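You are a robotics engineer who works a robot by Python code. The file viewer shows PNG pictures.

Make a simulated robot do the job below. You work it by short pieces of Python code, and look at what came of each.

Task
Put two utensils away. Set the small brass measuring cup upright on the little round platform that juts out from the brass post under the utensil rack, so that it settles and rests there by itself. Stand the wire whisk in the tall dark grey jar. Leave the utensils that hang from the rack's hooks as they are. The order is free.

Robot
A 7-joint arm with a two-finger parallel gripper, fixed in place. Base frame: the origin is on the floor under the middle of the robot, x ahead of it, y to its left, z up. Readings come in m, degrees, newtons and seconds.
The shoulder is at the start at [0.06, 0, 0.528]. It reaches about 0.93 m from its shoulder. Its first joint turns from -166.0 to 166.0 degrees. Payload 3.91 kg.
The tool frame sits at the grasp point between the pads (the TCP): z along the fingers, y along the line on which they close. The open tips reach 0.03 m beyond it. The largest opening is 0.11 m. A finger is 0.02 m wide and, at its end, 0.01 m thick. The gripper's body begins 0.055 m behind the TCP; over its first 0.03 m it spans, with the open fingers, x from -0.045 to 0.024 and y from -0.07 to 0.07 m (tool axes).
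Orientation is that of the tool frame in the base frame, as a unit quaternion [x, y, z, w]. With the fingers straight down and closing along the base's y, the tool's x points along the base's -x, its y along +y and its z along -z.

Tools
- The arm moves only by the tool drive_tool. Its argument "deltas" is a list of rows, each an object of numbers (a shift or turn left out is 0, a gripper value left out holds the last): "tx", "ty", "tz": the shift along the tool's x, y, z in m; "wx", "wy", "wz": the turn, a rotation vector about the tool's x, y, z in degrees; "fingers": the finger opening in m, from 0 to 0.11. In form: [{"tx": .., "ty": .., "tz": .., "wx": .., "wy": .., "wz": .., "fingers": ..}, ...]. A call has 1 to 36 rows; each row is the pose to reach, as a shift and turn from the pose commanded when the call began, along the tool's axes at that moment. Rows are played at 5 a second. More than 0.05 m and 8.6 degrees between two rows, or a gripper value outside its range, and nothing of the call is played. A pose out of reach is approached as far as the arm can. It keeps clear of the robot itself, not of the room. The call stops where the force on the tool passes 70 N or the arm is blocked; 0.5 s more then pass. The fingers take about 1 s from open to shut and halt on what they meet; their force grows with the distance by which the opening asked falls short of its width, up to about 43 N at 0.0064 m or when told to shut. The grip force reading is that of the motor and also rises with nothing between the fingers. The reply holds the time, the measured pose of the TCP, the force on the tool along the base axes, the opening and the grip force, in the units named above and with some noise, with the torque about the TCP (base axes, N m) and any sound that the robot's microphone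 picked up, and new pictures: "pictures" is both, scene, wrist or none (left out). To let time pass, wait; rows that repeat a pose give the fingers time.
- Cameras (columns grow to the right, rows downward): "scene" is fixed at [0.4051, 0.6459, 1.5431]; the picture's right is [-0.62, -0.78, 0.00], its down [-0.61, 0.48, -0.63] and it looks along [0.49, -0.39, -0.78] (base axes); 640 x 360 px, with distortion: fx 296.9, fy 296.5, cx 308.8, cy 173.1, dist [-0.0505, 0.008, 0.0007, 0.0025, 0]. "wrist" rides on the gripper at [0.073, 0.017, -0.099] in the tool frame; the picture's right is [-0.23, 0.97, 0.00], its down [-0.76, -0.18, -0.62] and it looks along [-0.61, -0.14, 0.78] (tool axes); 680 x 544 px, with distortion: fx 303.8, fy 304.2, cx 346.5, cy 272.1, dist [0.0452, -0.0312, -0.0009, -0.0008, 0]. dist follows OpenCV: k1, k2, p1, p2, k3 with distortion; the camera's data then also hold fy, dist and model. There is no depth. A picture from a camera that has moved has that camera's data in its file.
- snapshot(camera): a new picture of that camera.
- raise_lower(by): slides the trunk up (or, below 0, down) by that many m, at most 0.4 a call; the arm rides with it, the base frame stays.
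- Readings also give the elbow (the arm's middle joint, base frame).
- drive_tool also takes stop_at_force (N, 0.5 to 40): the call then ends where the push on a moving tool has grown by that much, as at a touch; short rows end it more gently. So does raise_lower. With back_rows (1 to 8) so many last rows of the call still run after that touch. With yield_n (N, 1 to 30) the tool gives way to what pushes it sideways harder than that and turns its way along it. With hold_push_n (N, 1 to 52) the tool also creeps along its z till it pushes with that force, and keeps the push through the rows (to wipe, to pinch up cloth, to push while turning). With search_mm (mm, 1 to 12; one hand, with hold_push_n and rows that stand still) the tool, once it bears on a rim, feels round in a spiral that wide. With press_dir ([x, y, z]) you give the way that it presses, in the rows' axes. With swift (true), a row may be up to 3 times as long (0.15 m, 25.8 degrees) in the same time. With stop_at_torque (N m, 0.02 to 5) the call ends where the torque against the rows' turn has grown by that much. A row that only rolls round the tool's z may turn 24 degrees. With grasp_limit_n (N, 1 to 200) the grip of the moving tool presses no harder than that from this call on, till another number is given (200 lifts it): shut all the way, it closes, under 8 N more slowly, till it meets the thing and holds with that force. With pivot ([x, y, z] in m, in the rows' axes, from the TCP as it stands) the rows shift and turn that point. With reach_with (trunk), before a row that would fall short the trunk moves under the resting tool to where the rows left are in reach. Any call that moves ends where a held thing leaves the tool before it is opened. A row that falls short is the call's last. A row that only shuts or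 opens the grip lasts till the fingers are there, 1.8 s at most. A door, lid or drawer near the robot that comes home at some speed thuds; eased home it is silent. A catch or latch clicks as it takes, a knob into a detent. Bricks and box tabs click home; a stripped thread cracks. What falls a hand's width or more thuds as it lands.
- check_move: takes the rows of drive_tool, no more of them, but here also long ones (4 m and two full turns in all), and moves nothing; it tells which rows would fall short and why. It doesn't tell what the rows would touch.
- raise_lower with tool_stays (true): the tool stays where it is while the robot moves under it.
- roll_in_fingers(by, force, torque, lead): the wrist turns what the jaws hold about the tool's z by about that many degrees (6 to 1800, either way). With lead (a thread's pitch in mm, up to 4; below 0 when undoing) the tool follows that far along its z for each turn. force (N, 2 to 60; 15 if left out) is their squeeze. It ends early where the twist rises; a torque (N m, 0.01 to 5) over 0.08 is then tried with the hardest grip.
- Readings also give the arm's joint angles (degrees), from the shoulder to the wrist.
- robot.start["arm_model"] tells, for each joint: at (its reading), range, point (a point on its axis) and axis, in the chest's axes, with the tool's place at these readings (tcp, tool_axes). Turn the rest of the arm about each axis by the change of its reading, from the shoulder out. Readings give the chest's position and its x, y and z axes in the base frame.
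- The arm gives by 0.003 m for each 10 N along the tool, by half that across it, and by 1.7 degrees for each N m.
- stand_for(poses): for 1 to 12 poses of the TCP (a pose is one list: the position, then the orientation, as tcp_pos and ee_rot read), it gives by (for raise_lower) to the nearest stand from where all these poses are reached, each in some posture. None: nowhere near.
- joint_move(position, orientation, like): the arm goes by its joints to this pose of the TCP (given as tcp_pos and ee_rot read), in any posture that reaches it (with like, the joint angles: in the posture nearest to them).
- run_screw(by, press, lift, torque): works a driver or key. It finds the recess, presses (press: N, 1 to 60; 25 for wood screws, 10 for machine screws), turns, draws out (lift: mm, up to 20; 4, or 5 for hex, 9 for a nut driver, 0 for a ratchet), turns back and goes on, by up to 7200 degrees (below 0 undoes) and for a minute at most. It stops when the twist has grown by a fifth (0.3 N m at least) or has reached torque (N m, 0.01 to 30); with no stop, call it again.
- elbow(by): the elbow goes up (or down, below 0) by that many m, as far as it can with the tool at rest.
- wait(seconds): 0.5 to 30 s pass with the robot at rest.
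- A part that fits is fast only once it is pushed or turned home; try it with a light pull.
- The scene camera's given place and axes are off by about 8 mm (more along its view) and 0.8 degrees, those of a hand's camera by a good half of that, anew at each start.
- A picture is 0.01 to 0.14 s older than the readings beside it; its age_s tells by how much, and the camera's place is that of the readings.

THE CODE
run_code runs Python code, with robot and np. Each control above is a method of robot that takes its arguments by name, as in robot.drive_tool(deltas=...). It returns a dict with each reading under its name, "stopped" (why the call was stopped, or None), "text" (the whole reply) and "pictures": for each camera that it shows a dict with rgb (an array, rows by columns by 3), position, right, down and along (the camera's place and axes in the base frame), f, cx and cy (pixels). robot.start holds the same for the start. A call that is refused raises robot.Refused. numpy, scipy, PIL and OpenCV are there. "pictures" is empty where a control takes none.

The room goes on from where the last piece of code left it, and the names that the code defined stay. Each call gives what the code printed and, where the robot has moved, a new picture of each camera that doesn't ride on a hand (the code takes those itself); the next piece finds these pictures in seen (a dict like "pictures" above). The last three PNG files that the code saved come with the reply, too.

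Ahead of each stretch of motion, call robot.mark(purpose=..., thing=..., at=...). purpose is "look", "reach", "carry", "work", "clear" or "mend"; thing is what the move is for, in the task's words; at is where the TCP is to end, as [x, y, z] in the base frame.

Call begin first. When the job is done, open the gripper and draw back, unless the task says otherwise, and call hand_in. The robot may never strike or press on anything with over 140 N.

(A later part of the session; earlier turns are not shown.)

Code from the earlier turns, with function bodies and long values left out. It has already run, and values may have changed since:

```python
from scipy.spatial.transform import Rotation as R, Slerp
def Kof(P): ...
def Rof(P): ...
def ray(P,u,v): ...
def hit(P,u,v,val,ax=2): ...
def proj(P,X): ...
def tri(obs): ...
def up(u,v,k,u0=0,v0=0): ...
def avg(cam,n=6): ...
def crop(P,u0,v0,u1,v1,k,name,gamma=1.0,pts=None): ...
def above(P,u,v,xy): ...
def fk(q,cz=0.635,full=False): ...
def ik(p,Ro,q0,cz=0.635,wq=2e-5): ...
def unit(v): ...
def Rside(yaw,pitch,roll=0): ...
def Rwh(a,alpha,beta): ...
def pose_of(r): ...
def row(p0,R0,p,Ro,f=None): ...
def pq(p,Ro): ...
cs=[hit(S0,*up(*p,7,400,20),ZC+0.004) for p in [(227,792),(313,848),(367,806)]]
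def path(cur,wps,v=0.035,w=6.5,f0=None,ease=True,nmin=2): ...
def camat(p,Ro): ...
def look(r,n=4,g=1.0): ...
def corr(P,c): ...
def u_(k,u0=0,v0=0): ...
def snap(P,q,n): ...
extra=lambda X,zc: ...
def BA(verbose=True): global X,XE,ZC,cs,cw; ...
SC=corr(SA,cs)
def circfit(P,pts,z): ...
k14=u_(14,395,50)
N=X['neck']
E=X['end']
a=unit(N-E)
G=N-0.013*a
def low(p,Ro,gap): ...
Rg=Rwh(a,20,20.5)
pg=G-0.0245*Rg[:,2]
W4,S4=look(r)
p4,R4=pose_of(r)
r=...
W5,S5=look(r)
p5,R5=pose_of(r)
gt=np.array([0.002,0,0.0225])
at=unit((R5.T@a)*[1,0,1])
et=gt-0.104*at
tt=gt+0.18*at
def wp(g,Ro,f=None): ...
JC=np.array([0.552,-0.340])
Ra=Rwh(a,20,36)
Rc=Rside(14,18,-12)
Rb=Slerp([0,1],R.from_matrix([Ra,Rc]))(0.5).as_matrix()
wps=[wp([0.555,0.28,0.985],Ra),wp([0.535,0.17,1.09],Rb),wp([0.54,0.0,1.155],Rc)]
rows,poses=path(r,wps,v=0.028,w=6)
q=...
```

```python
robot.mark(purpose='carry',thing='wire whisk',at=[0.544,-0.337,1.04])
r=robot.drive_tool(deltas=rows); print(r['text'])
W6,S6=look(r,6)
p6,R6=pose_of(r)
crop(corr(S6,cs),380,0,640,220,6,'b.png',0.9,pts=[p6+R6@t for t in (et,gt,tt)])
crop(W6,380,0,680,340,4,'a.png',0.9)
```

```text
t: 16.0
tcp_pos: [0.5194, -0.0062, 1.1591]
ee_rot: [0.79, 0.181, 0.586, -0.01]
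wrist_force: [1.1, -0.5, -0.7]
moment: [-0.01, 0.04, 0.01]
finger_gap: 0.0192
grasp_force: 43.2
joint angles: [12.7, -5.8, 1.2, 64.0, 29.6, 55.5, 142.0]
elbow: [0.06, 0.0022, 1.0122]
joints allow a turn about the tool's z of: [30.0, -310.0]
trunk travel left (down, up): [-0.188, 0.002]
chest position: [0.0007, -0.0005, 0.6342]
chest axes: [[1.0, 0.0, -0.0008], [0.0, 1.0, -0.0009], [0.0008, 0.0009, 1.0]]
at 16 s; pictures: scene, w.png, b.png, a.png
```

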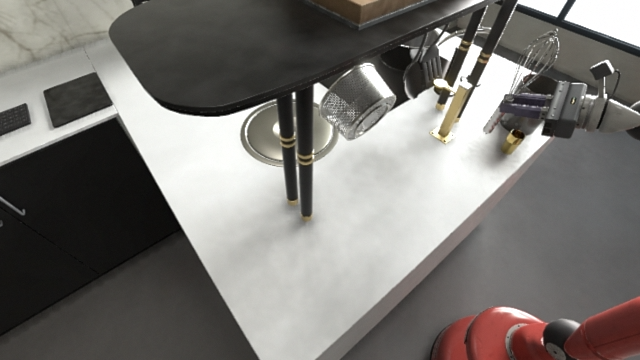

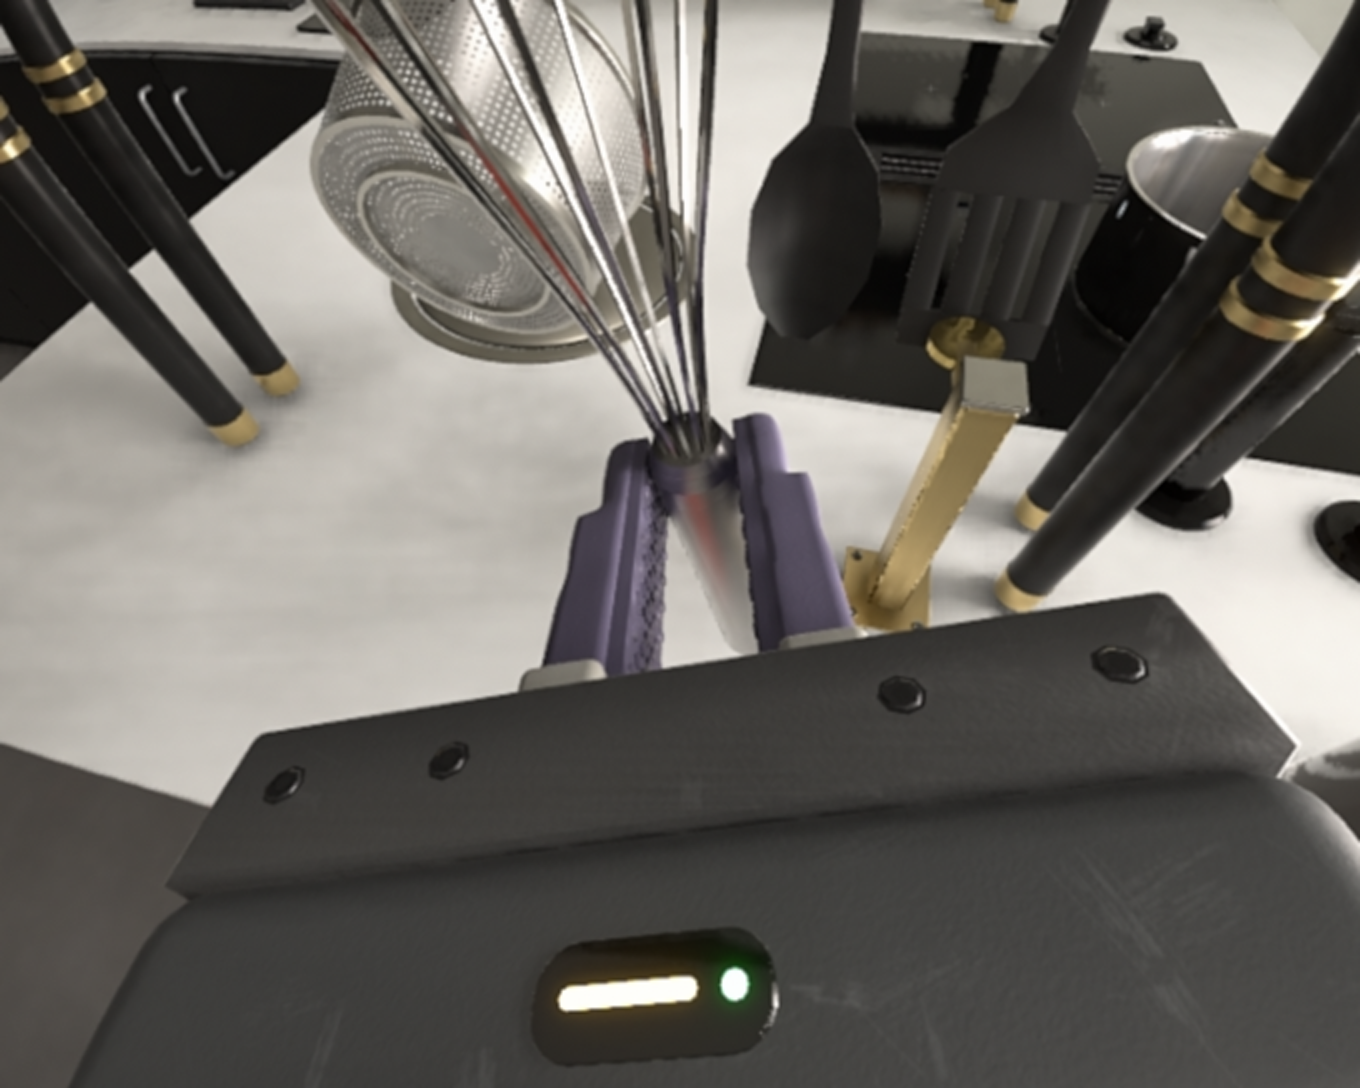

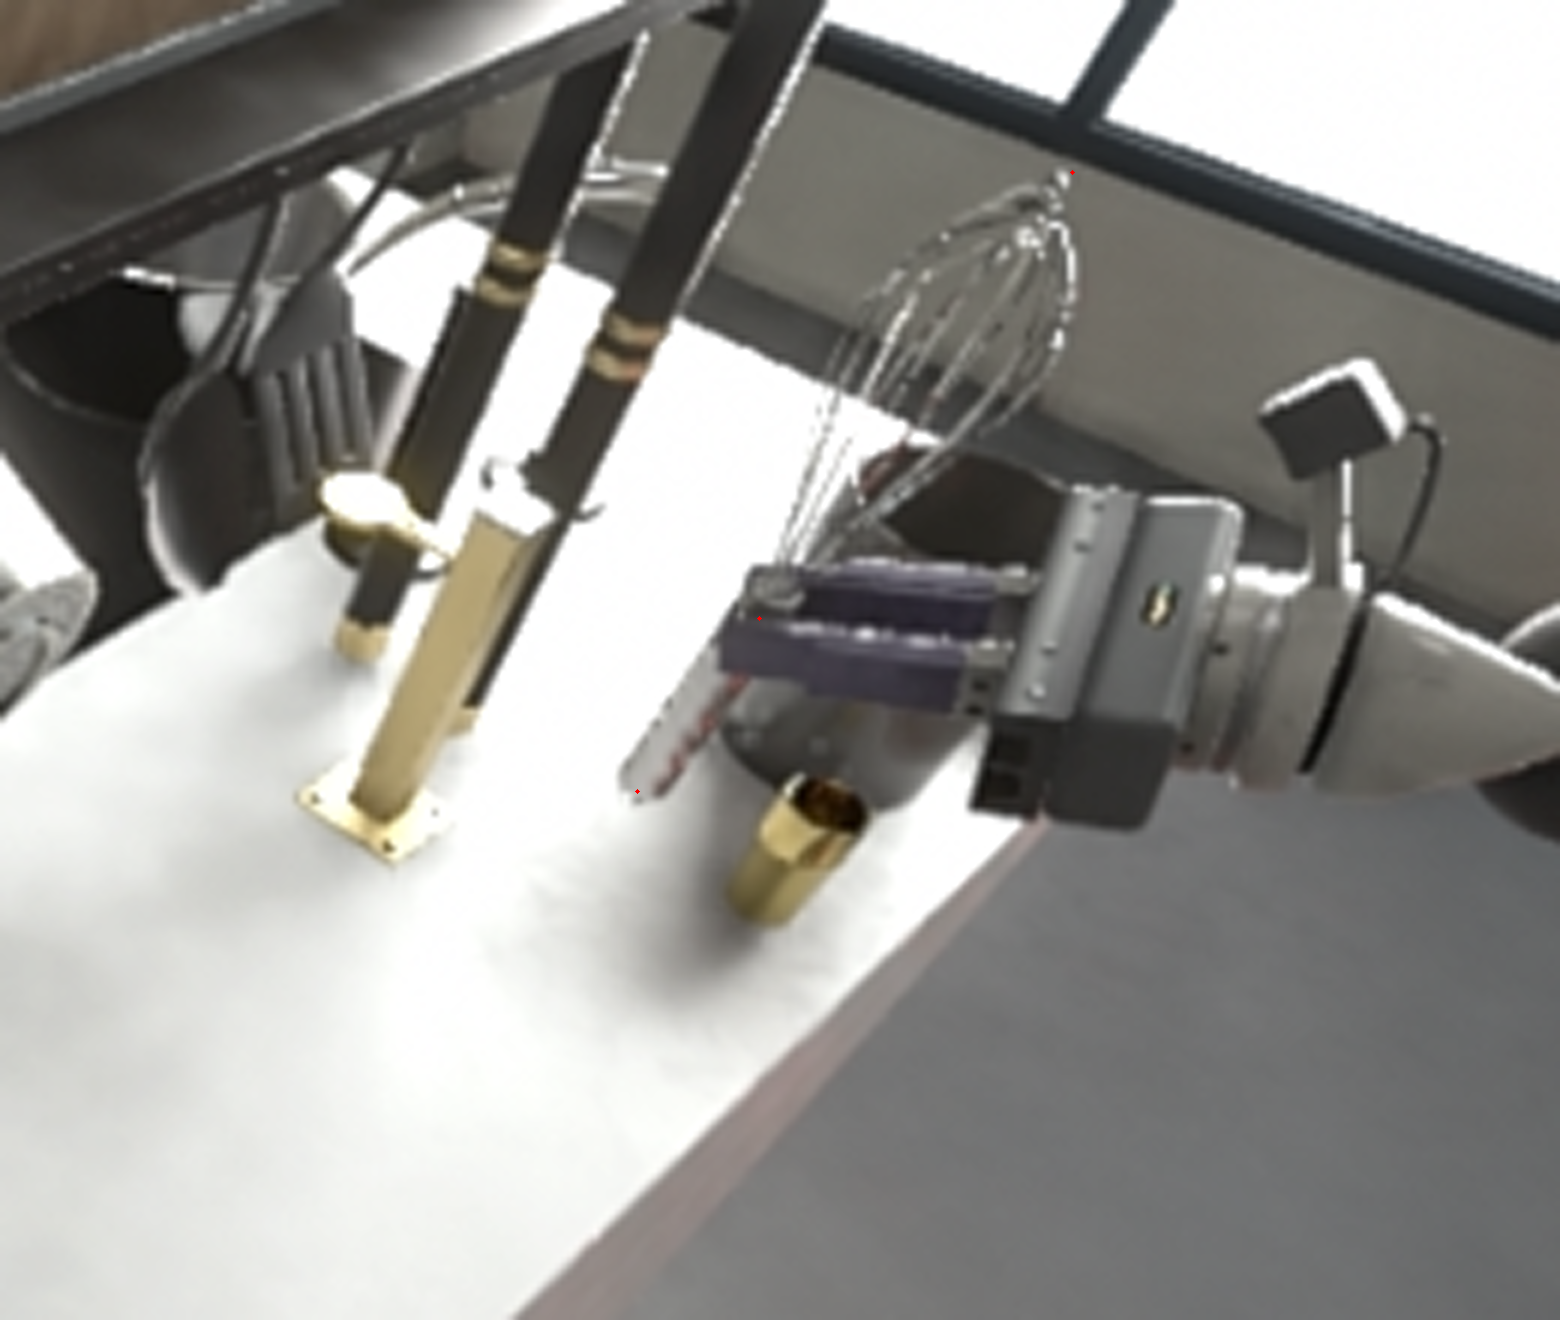

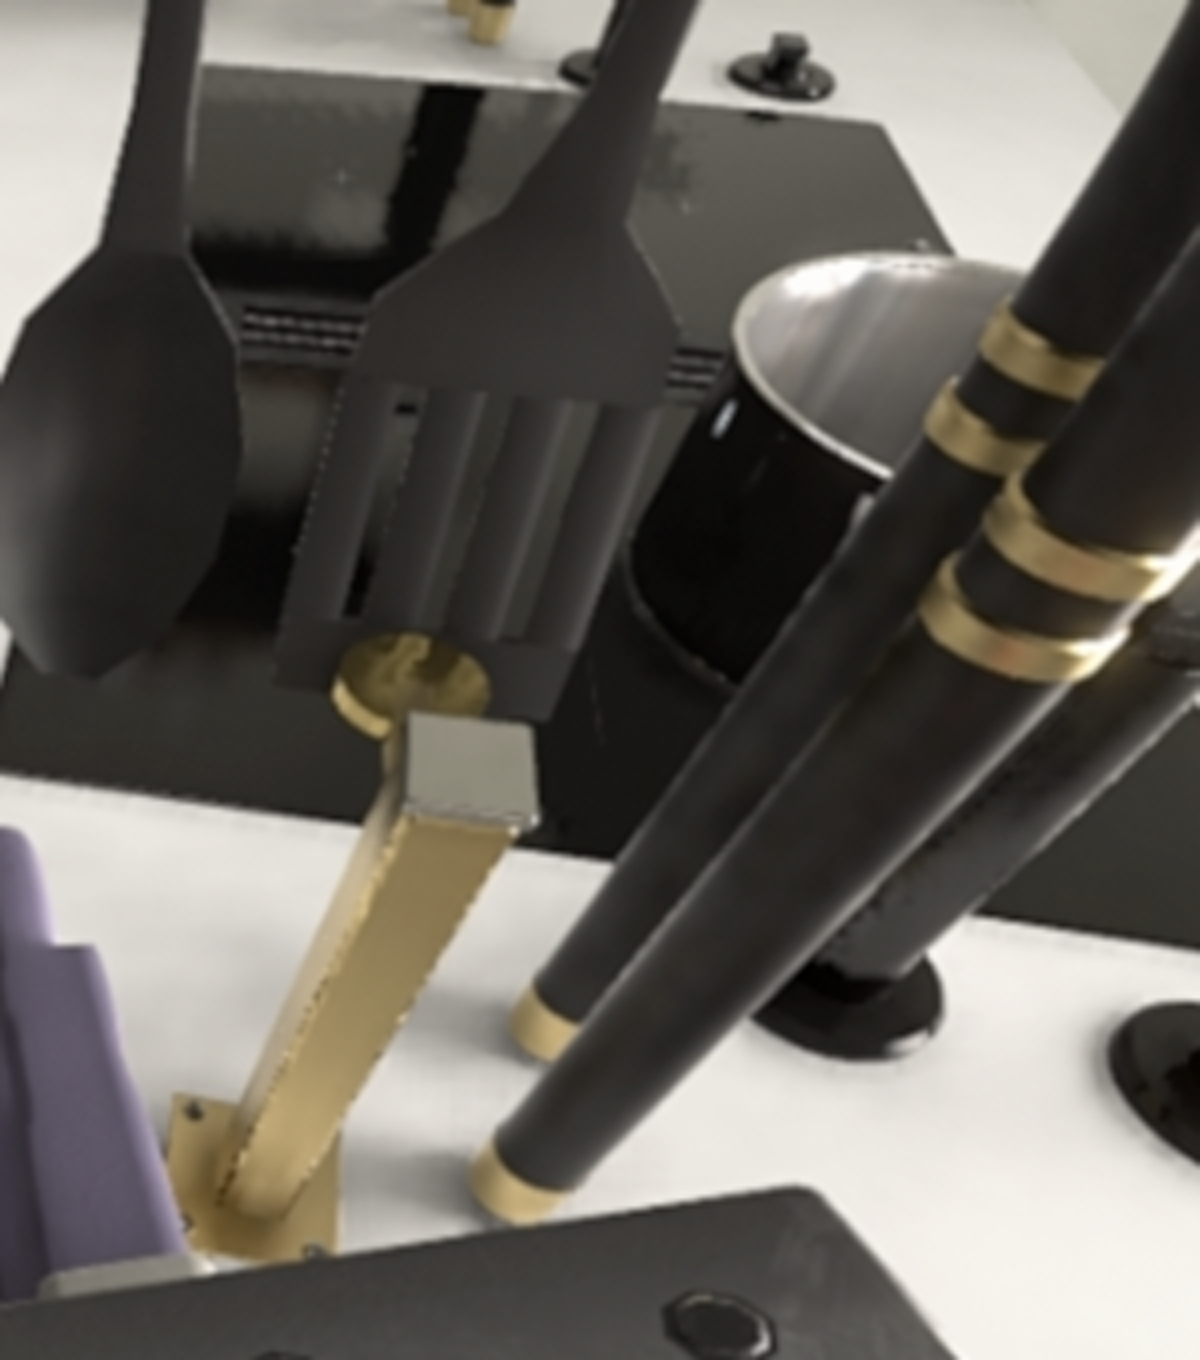

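```python
k4=u_(4,380,0); C6=corr(W6,cw)
for n,pw,ps in [('scr1',(195,1111),(525,1163)),('scr2',(186,1222),(695,1275)),('scr3',(313,1251),(805,1193)),('plat',(413,680),(640,460)),('topFL',(405,806),(1022,552)),('topBL',(410,713),(900,487)),('topFR',(537,818),(1085,500)),('slot1b',(352,615),(482,440)),('slot1t',(412,385),(450,165)),('shR',(682,330),(612,40)),('spatBL',(275,682),(440,520))]:
    print(n,tri([(C6,*k4(*pw)),(SC,*k14(*ps))]))
yaw=-20;u=np.array([np.cos(np.radians(yaw)),np.sin(np.radians(yaw))])
wps=[wp([0.54,-0.16,1.173],Rside(0,17,-6)),wp([*(JC-0.008*u+[0,0.008]),1.176],Rside(-16,16))]
rows,poses=path(r,wps,v=0.032,w=6)
print(len(rows),robot.check_move(deltas=rows)['text'])
for p,Ro in poses: print((p+Ro@et).round(3),(p+Ro@tt).round(3))
print(proj(corr(camat(*poses[-1]),cw),[[0.741,-0.098,1.054],[0.673,-0.098,1.084],[0.78,-0.13,1.1],[.60,-.36,1.05]]))
```

```text
scr1 (array([ 0.6951, -0.0775,  0.9031]), [array([ 0.2, -0.6]), array([0.1, 0.3])])
scr2 (array([ 0.6501, -0.0782,  0.9034]), [array([ 0.1, -0.3]), array([0.1, 0.1])])
scr3 (array([ 0.6496, -0.1192,  0.9035]), [array([ 0.3, -0.9]), array([0.2, 0.4])])
plat (array([ 0.7412, -0.0989,  1.0529]), [array([ 0.7, -1.1]), array([0. , 0.4])])
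topFL (array([ 0.658 , -0.0865,  1.0834]), [array([ 0.8, -1.2]), array([0. , 0.4])])
topBL (array([ 0.6851, -0.0866,  1.084 ]), [array([-0. ,  0.1]), array([ 0., -0.])])
topFR (array([ 0.6607, -0.113 ,  1.0826]), [array([ 0.8, -1.1]), array([0. , 0.4])])
slot1b (array([ 0.768 , -0.083 ,  1.0505]), [array([ 0.2, -0.4]), array([0. , 0.2])])
slot1t (array([ 0.7943, -0.0823,  1.0999]), [array([ 0.9, -1.4]), array([-0.1,  0.5])])
shR (array([ 0.7989, -0.1384,  1.1115]), [array([-2.7,  3.5]), array([ 0.4, -1.2])])
spatBL (array([ 0.7618, -0.0685,  1.0355]), [array([ 2.1, -3.9]), array([0.1, 1.6])])
12 every row is in reach
[ 0.549 -0.029  1.054] [0.526 0.02  1.332]
[ 0.548 -0.05   1.057] [ 0.527 -0.004  1.336]
[ 0.547 -0.081  1.062] [ 0.528 -0.039  1.342]
[ 0.546 -0.112  1.066] [ 0.529 -0.075  1.347]
[ 0.546 -0.143  1.068] [ 0.53  -0.111  1.35 ]
[ 0.545 -0.174  1.07 ] [ 0.531 -0.147  1.352]
[ 0.546 -0.205  1.071] [ 0.531 -0.183  1.353]
[ 0.547 -0.237  1.071] [ 0.531 -0.218  1.354]
[ 0.548 -0.268  1.072] [ 0.532 -0.254  1.355]
[ 0.549 -0.3    1.072] [ 0.532 -0.29   1.355]
[ 0.551 -0.321  1.072] [ 0.533 -0.314  1.356]
[ 0.551 -0.331  1.072] [ 0.533 -0.326  1.356]
[[128.6526 270.6167]
 [ 96.7472 304.9301]
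 [126.4431 210.4753]
 [386.0362 272.1511]]
at 16 s; pictures: scene
```

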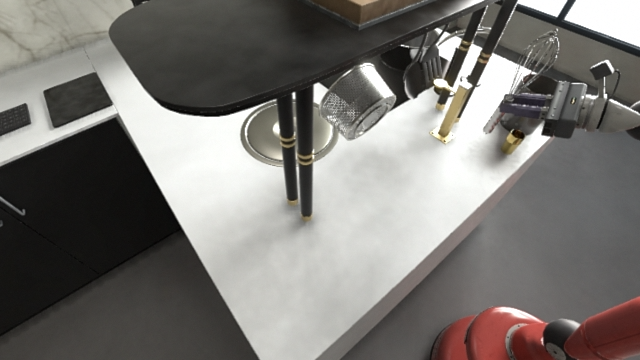

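```python
r=robot.drive_tool(deltas=rows); print(r['text'])
W7,S7=look(r,6,0.85)
p7,R7=pose_of(r)
def circ(c,rad,z,n=36): t=np.linspace(0,2*np.pi,n,endpoint=False); return np.c_[c[0]+rad*np.cos(t),c[1]+rad*np.sin(t),np.full(n,z)]
crop(corr(W7,cw),240,200,540,380,5,'b.png',0.7,pts=circ(JC,.0548,1.052))
crop(W7,20,120,260,420,5,'a.png',0.8)
```

```text
t: 18.9
tcp_pos: [0.5245, -0.324, 1.1784]
ee_rot: [0.79, -0.109, 0.597, 0.083]
wrist_force: [0.0, 0.0, -1.3]
moment: [0.04, 0.01, -0.02]
finger_gap: 0.0192
grasp_force: 42.8
joint angles: [35.5, 18.2, -19.3, 30.7, 42.9, 64.9, 153.5]
elbow: [0.1733, -0.0974, 0.9774]
joints allow a turn about the tool's z of: [20.0, -330.0]
trunk travel left (down, up): [-0.188, 0.002]
chest position: [0.0014, -0.0006, 0.634]
chest axes: [[1.0, 0.0, -0.0015], [0.0, 1.0, 0.0007], [0.0015, -0.0007, 1.0]]
at 19 s; pictures: scene, w.png, b.png, a.png
```

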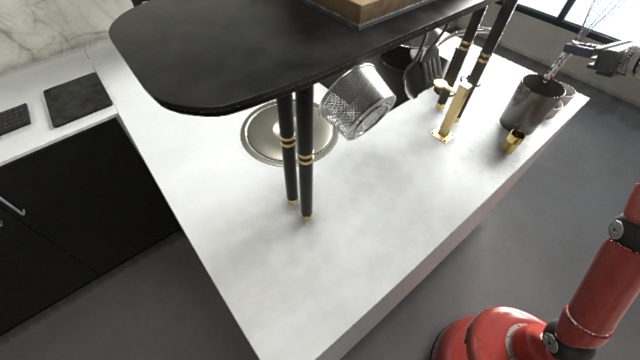

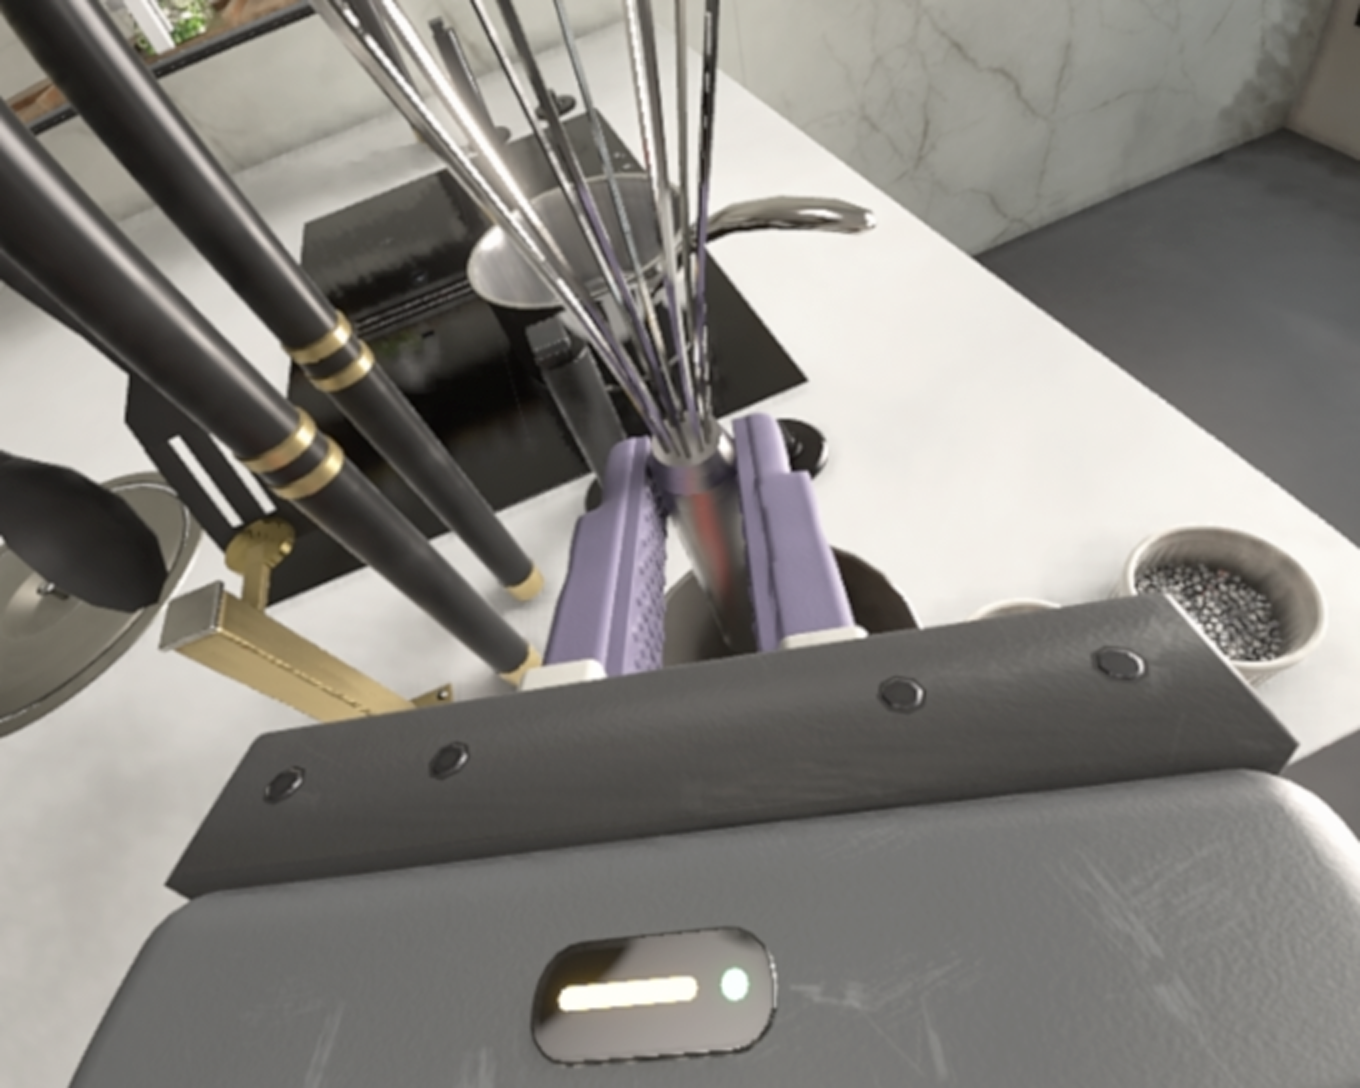

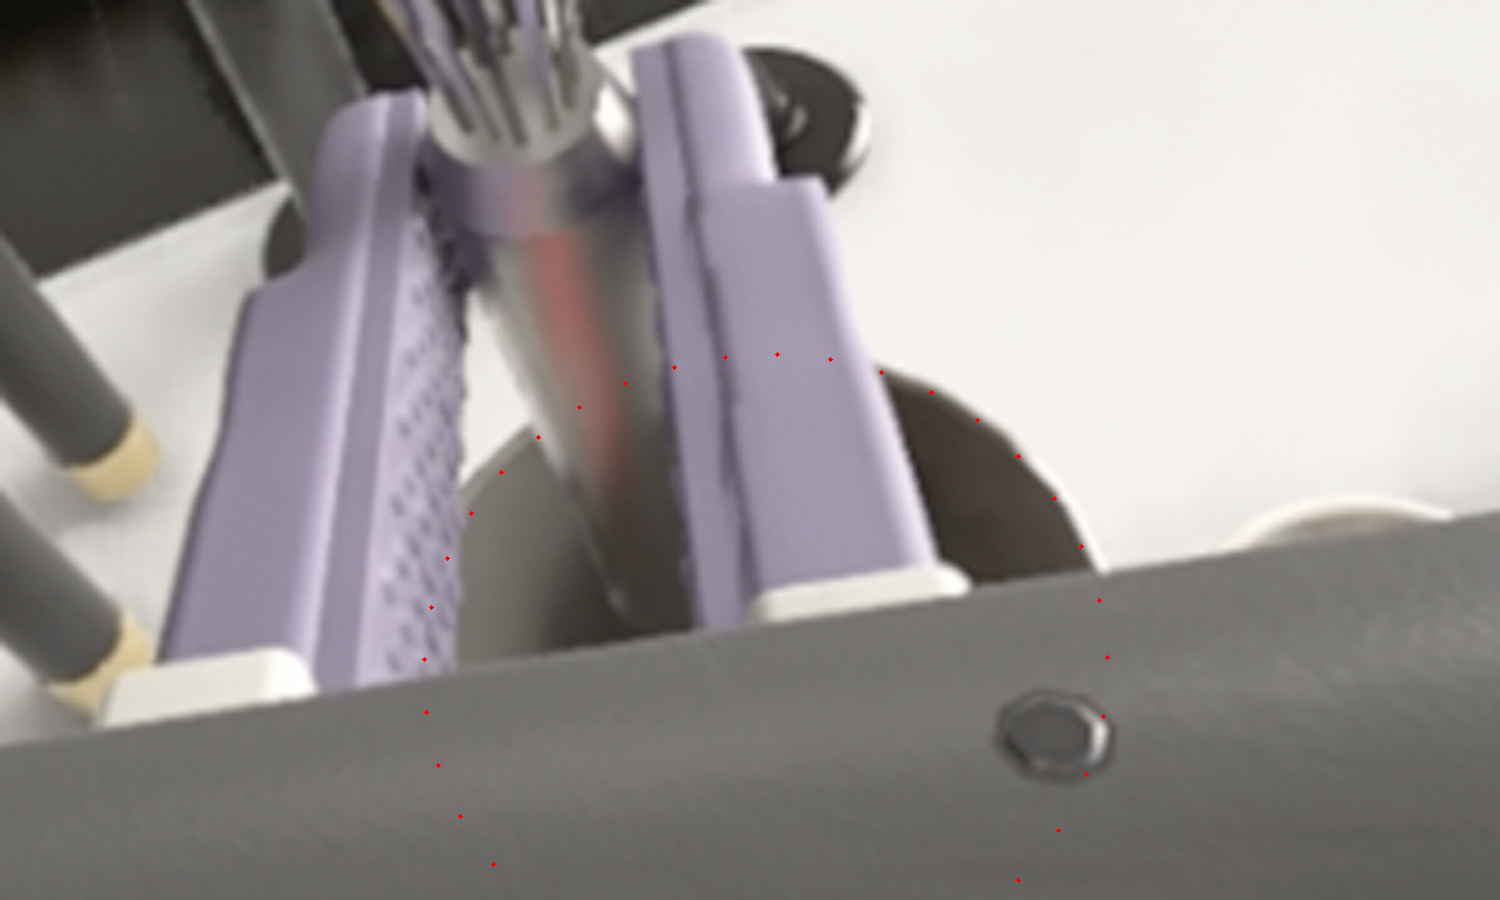

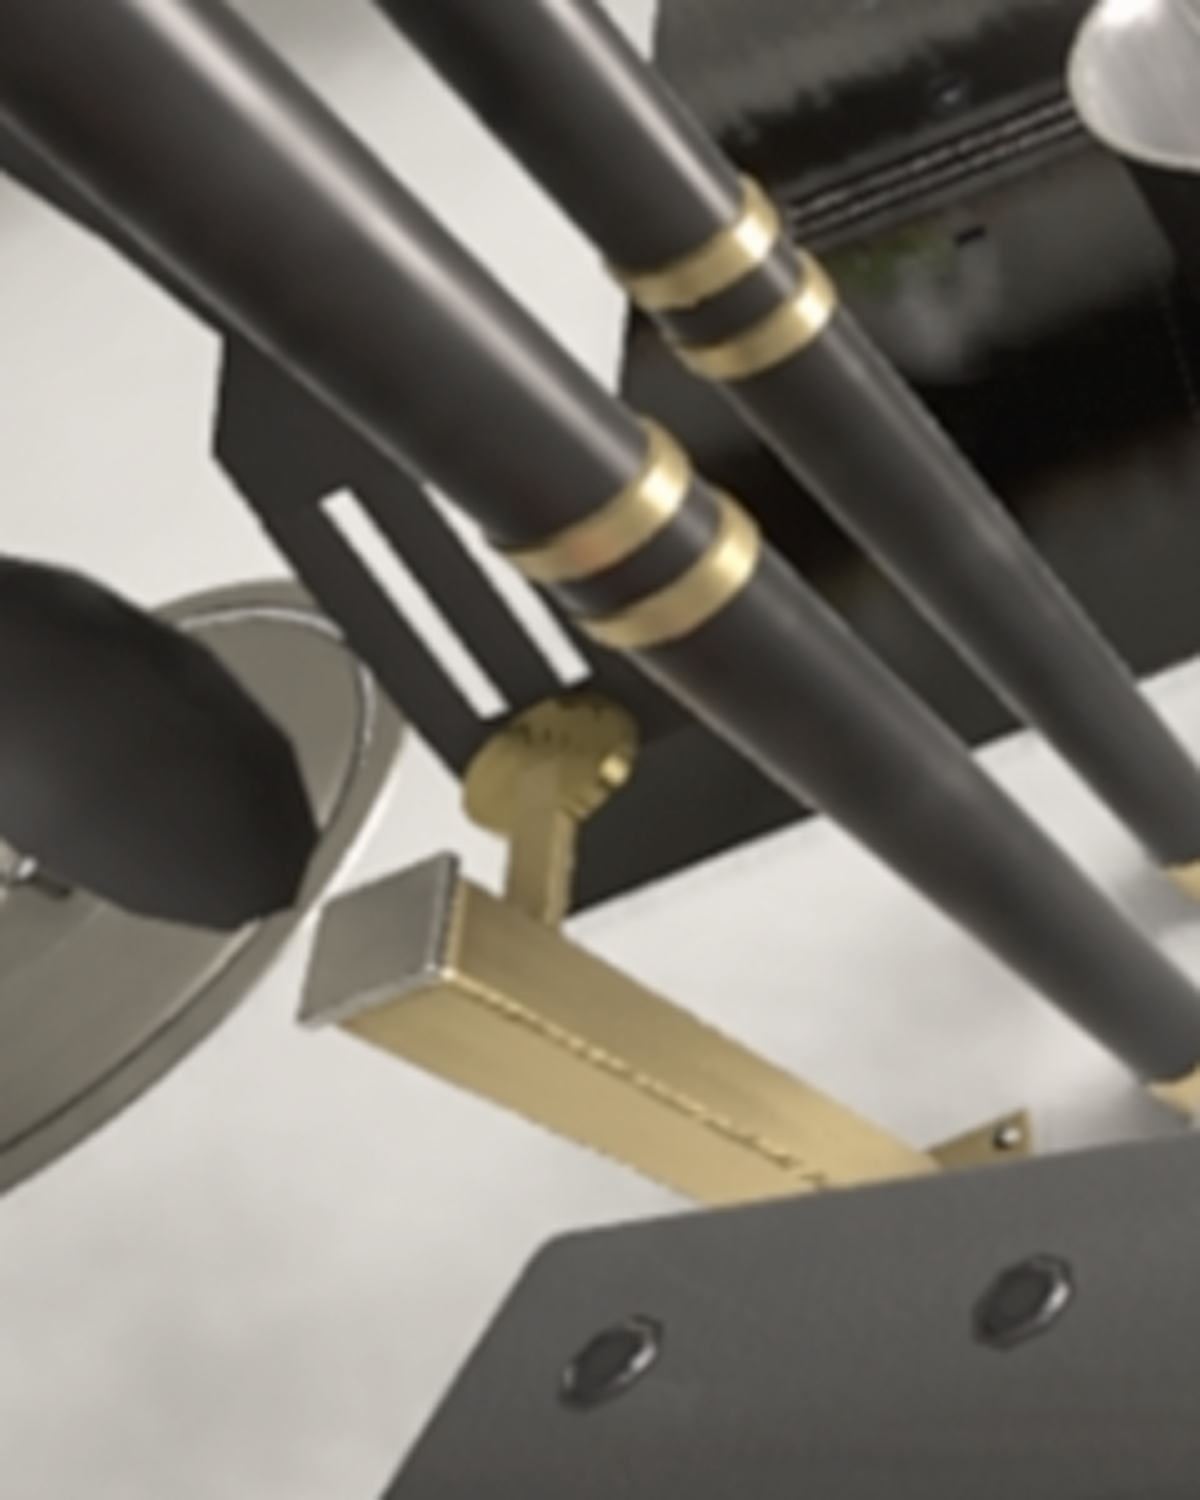

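```python
def boxd(Q,lo,hi):
    d=np.maximum(np.array(lo)-Q,Q-np.array(hi)); return np.linalg.norm(np.maximum(d,0),axis=1)+np.minimum(d.max(1),0)
def hand_clear(p,Ro,gap,pts,each=False):
    Q=(pts-p)@Ro; Qa=Q.copy(); Qa[:,1]=np.abs(Q[:,1]); g=gap/2
    ds=[boxd(Qa,[-.01,g,.005],[.01,g+.011,.03]),boxd(Qa,[-.0115,g,-.055],[.0115,g+.017,.008]),boxd(Q,[-.026,-.065,-.11],[.026,.065,-.055]),boxd(Q,[-.047,-.025,-.13],[-.02,.025,-.07]),boxd(Q,[.055,-.005,-.135],[.105,.04,-.085]),boxd(Q,[-.04,-.04,-.24],[.04,.04,-.11])]
    ds=np.array([d.min() for d in ds]); return ds if each else ds.min()
wall=np.vstack([circ(JC,np.interp(z,[.9,1.052],[.049,.054]),z,72) for z in np.linspace(.905,1.053,30)]+[circ(JC,.058,1.053,72)])
def wh_clear(p,Ro):
    Q=(wall-p)@Ro-gt; s=Q@at; rad=np.linalg.norm(Q-np.outer(s,at),axis=1)
    d=rad-np.interp(s,[-.104,.013,.13,.18],[.0105,.0105,.035,.01]); return np.hypot(np.maximum(d,0),np.maximum(-.1-s,0)).min()
yaw=-22;u=np.array([np.cos(np.radians(yaw)),np.sin(np.radians(yaw))])
best=[]
for P_ in range(34,52,2):
    Ro=Rside(yaw,P_); b=None
    for s in np.arange(-.01,.035,.002):
        for z in np.arange(1.0,1.06,.002):
            p=wp([*(JC+s*u),z],Ro)[0]
            if hand_clear(p,Ro,.034,wall)>.005 and wh_clear(p,Ro)>.005:
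                e=(p+Ro@et)[2]
                if b is None or e<b[0]: b=(e,s,z)
                break
    print(P_,np.round(b,3), robot.check_move(deltas=[row(p7,R7,wp([*(JC+b[1]*u),b[2]],Ro)[0],Ro)])['text'][:60])
```

```text
34 [0.935 0.018 1.036] every row is in reach
36 [0.934 0.018 1.034] every row is in reach
38 [0.933 0.018 1.032] every row is in reach
40 [0.932 0.016 1.03 ] every row is in reach
42 [0.932 0.016 1.028] every row is in reach
44 [0.931 0.014 1.026] every row is in reach
46 [0.931 0.014 1.024] every row is in reach
48 [0.932 0.012 1.024] every row is in reach
50 [0.938 0.014 1.028] would fall short: row 1 (row 1: the arm is stretched; short
at 19 s; pictures: scene
```

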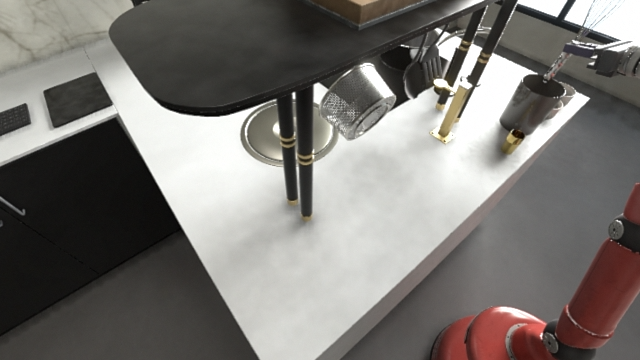

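```python
Rj=Rside(yaw,42)
wps=[wp([*(JC+0.004*u),1.10],Rside(-20,28)),wp([*(JC+0.015*u),1.028],Rj)]
rows,poses=path(r,wps,v=0.014,w=3)
print(len(rows),robot.check_move(deltas=rows)['text'])
cl=[(hand_clear(p,Ro,.02,wall),wh_clear(p,Ro)) for p,Ro in poses]; print(np.min(cl,0))
assert np.min(cl)>0.004
robot.mark(purpose='carry',thing='wire whisk',at=[float(v) for v in wps[-1][0]])
r=robot.drive_tool(deltas=rows); print(r['text'])
W8,S8=look(r,4,0.85)
p8,R8=pose_of(r); print(hand_clear(p8,R8,.034,wall,True),wh_clear(p8,R8),p8+R8@et)
crop(corr(W8,cw),0,0,680,544,2,'w.png',0.7,pts=circ(JC,.0548,1.052))
crop(S8,470,10,640,170,7,'b.png',0.8)
```

```text
12 every row is in reach
[0.0069 0.0111]
t: 22.3
tcp_pos: [0.5487, -0.3389, 1.0431]
ee_rot: [0.896, -0.177, 0.401, 0.079]
wrist_force: [-0.2, 0.6, -1.4]
moment: [-0.01, -0.03, 0.0]
finger_gap: 0.0192
grasp_force: 42.7
joint angles: [27.3, 21.7, -24.0, 38.2, 27.1, 76.0, 160.6]
elbow: [0.2052, -0.0914, 0.9698]
joints allow a turn about the tool's z of: [10.0, -340.0]
trunk travel left (down, up): [-0.188, 0.002]
chest position: [0.0016, -0.0004, 0.634]
chest axes: [[1.0, 0.0, -0.0018], [0.0, 1.0, 0.0004], [0.0018, -0.0004, 1.0]]
[0.0154 0.0058 0.0083 0.0228 0.0878 0.0628] 0.01245984704797616 [ 0.5296 -0.331   0.9331]
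at 22 s; pictures: scene, w.png, b.png
```

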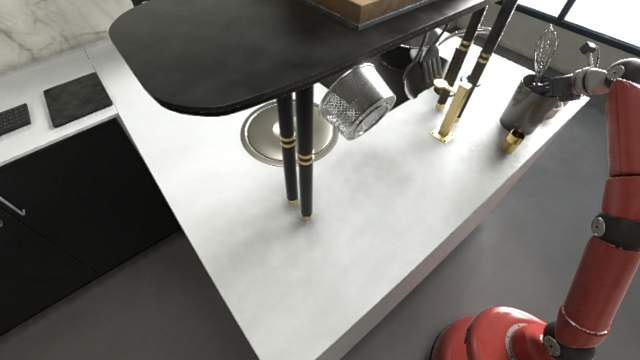

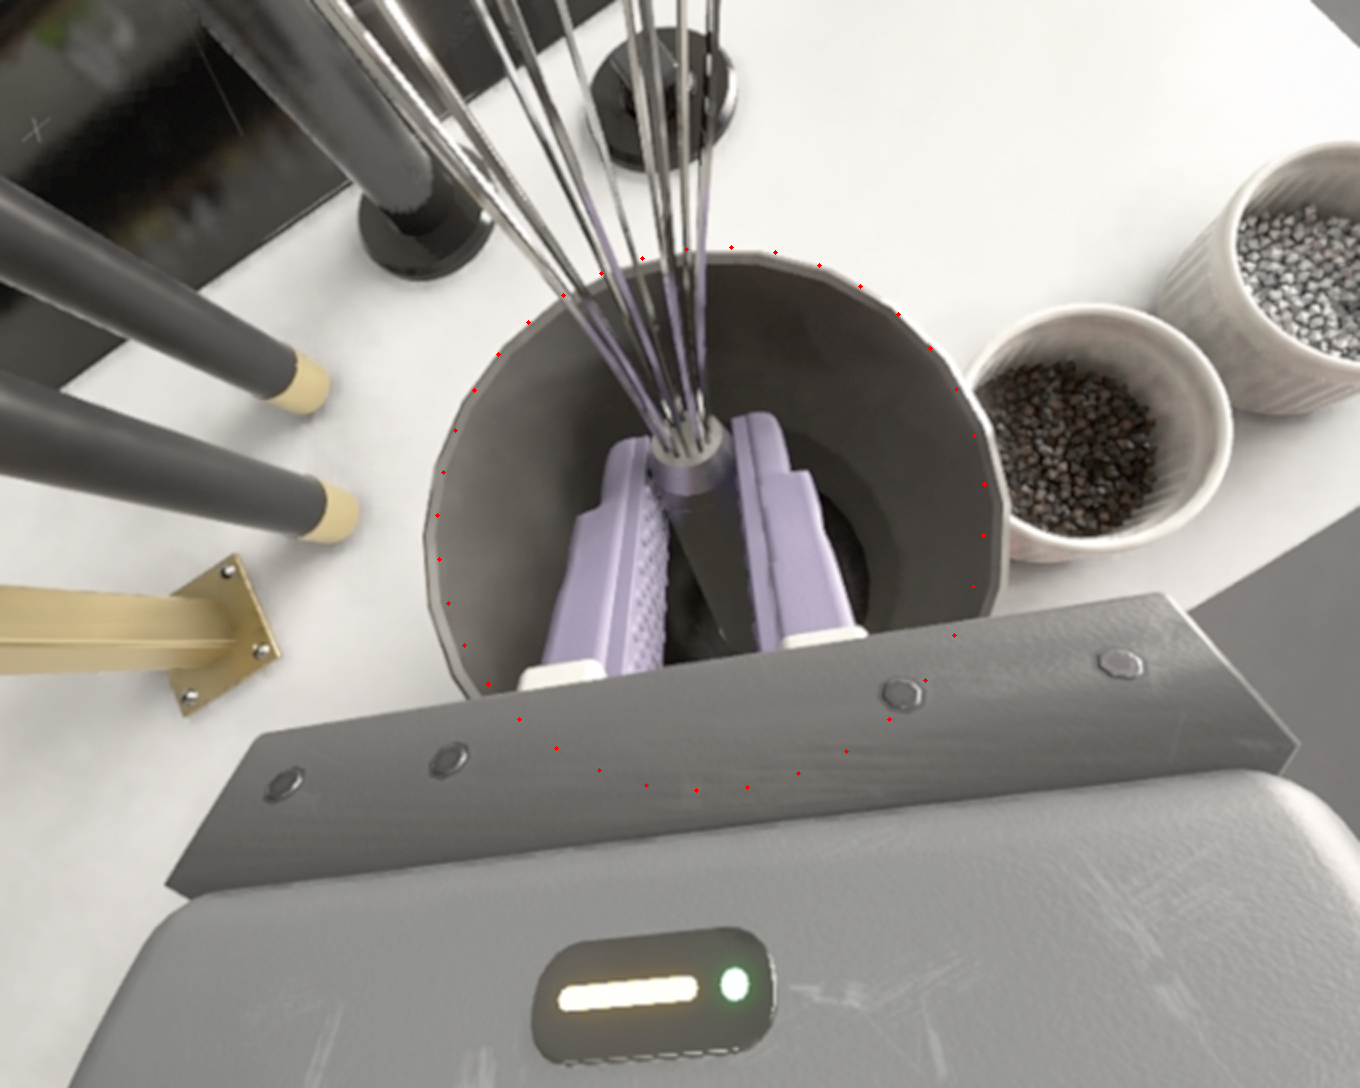

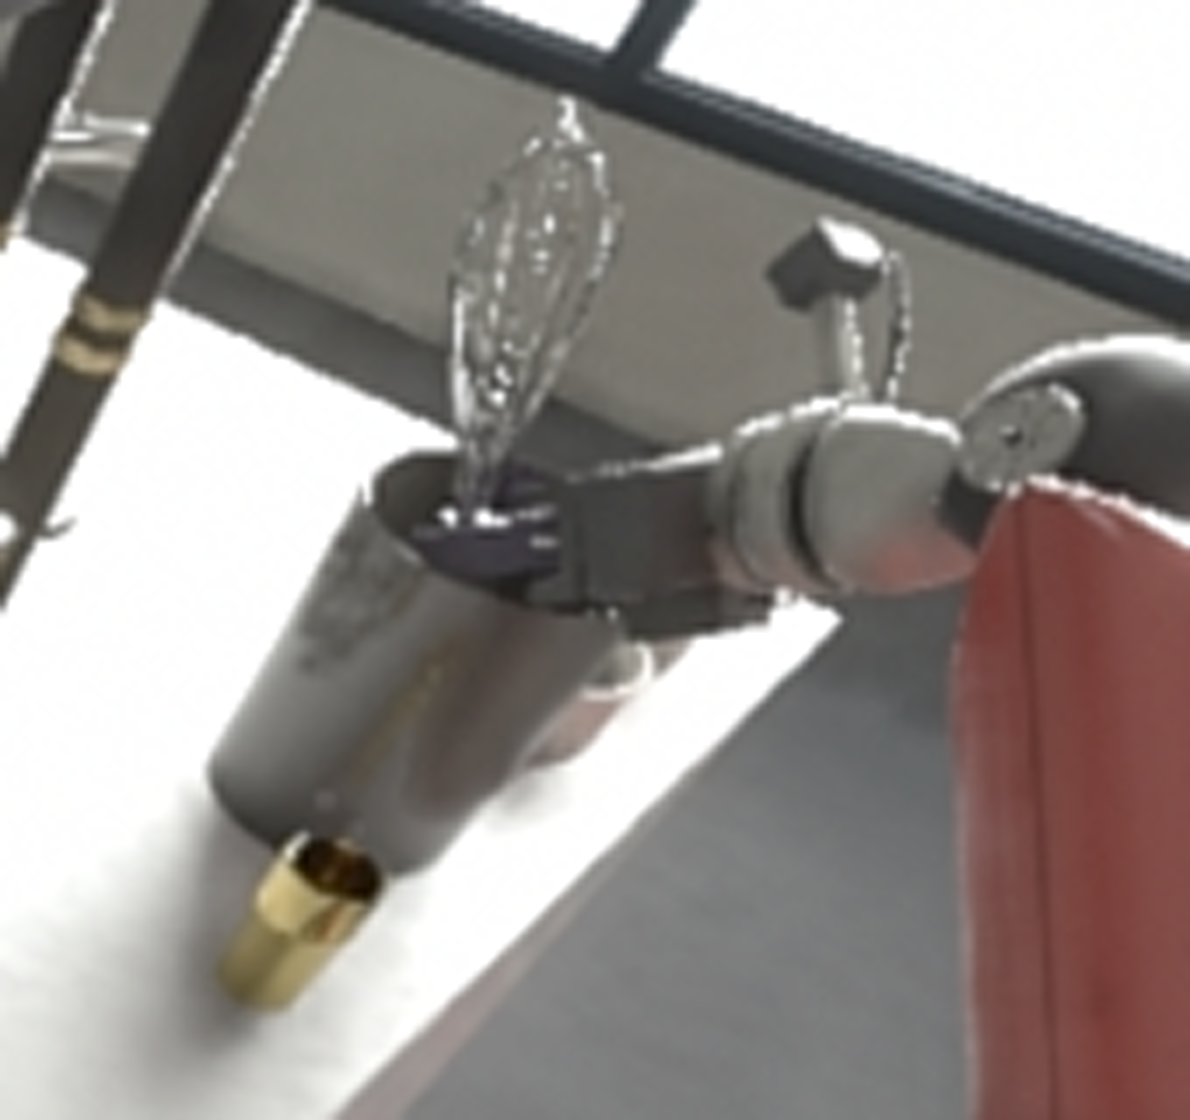

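```python
robot.mark(purpose='clear',thing='wire whisk',at=[0.45,-0.30,1.10])
r=robot.drive_tool(deltas=[dict(fingers=0.023),dict(fingers=0.028),dict(fingers=0.035)]); print(r['text'])
W9,S9=look(r,4,0.75)
crop(S9,470,10,640,170,7,'b.png',0.8)
```

```text
t: 23.2
tcp_pos: [0.5506, -0.3386, 1.0437]
ee_rot: [0.896, -0.176, 0.399, 0.079]
wrist_force: [-0.3, -0.8, 0.1]
mean force: [-0.21, 0.32, 0.07]
moment: [-0.02, 0.01, -0.04]
finger_gap: 0.0357
grasp_force: 0.0
joint angles: [27.4, 22.0, -24.1, 37.4, 27.1, 76.5, 160.8]
elbow: [0.2056, -0.0917, 0.967]
joints allow a turn about the tool's z of: [10.0, -340.0]
trunk travel left (down, up): [-0.188, 0.002]
chest position: [0.0016, -0.0005, 0.634]
chest axes: [[1.0, 0.0, -0.0018], [0.0, 1.0, 0.0004], [0.0018, -0.0004, 1.0]]
at 23 s; pictures: scene, w.png, b.png
```

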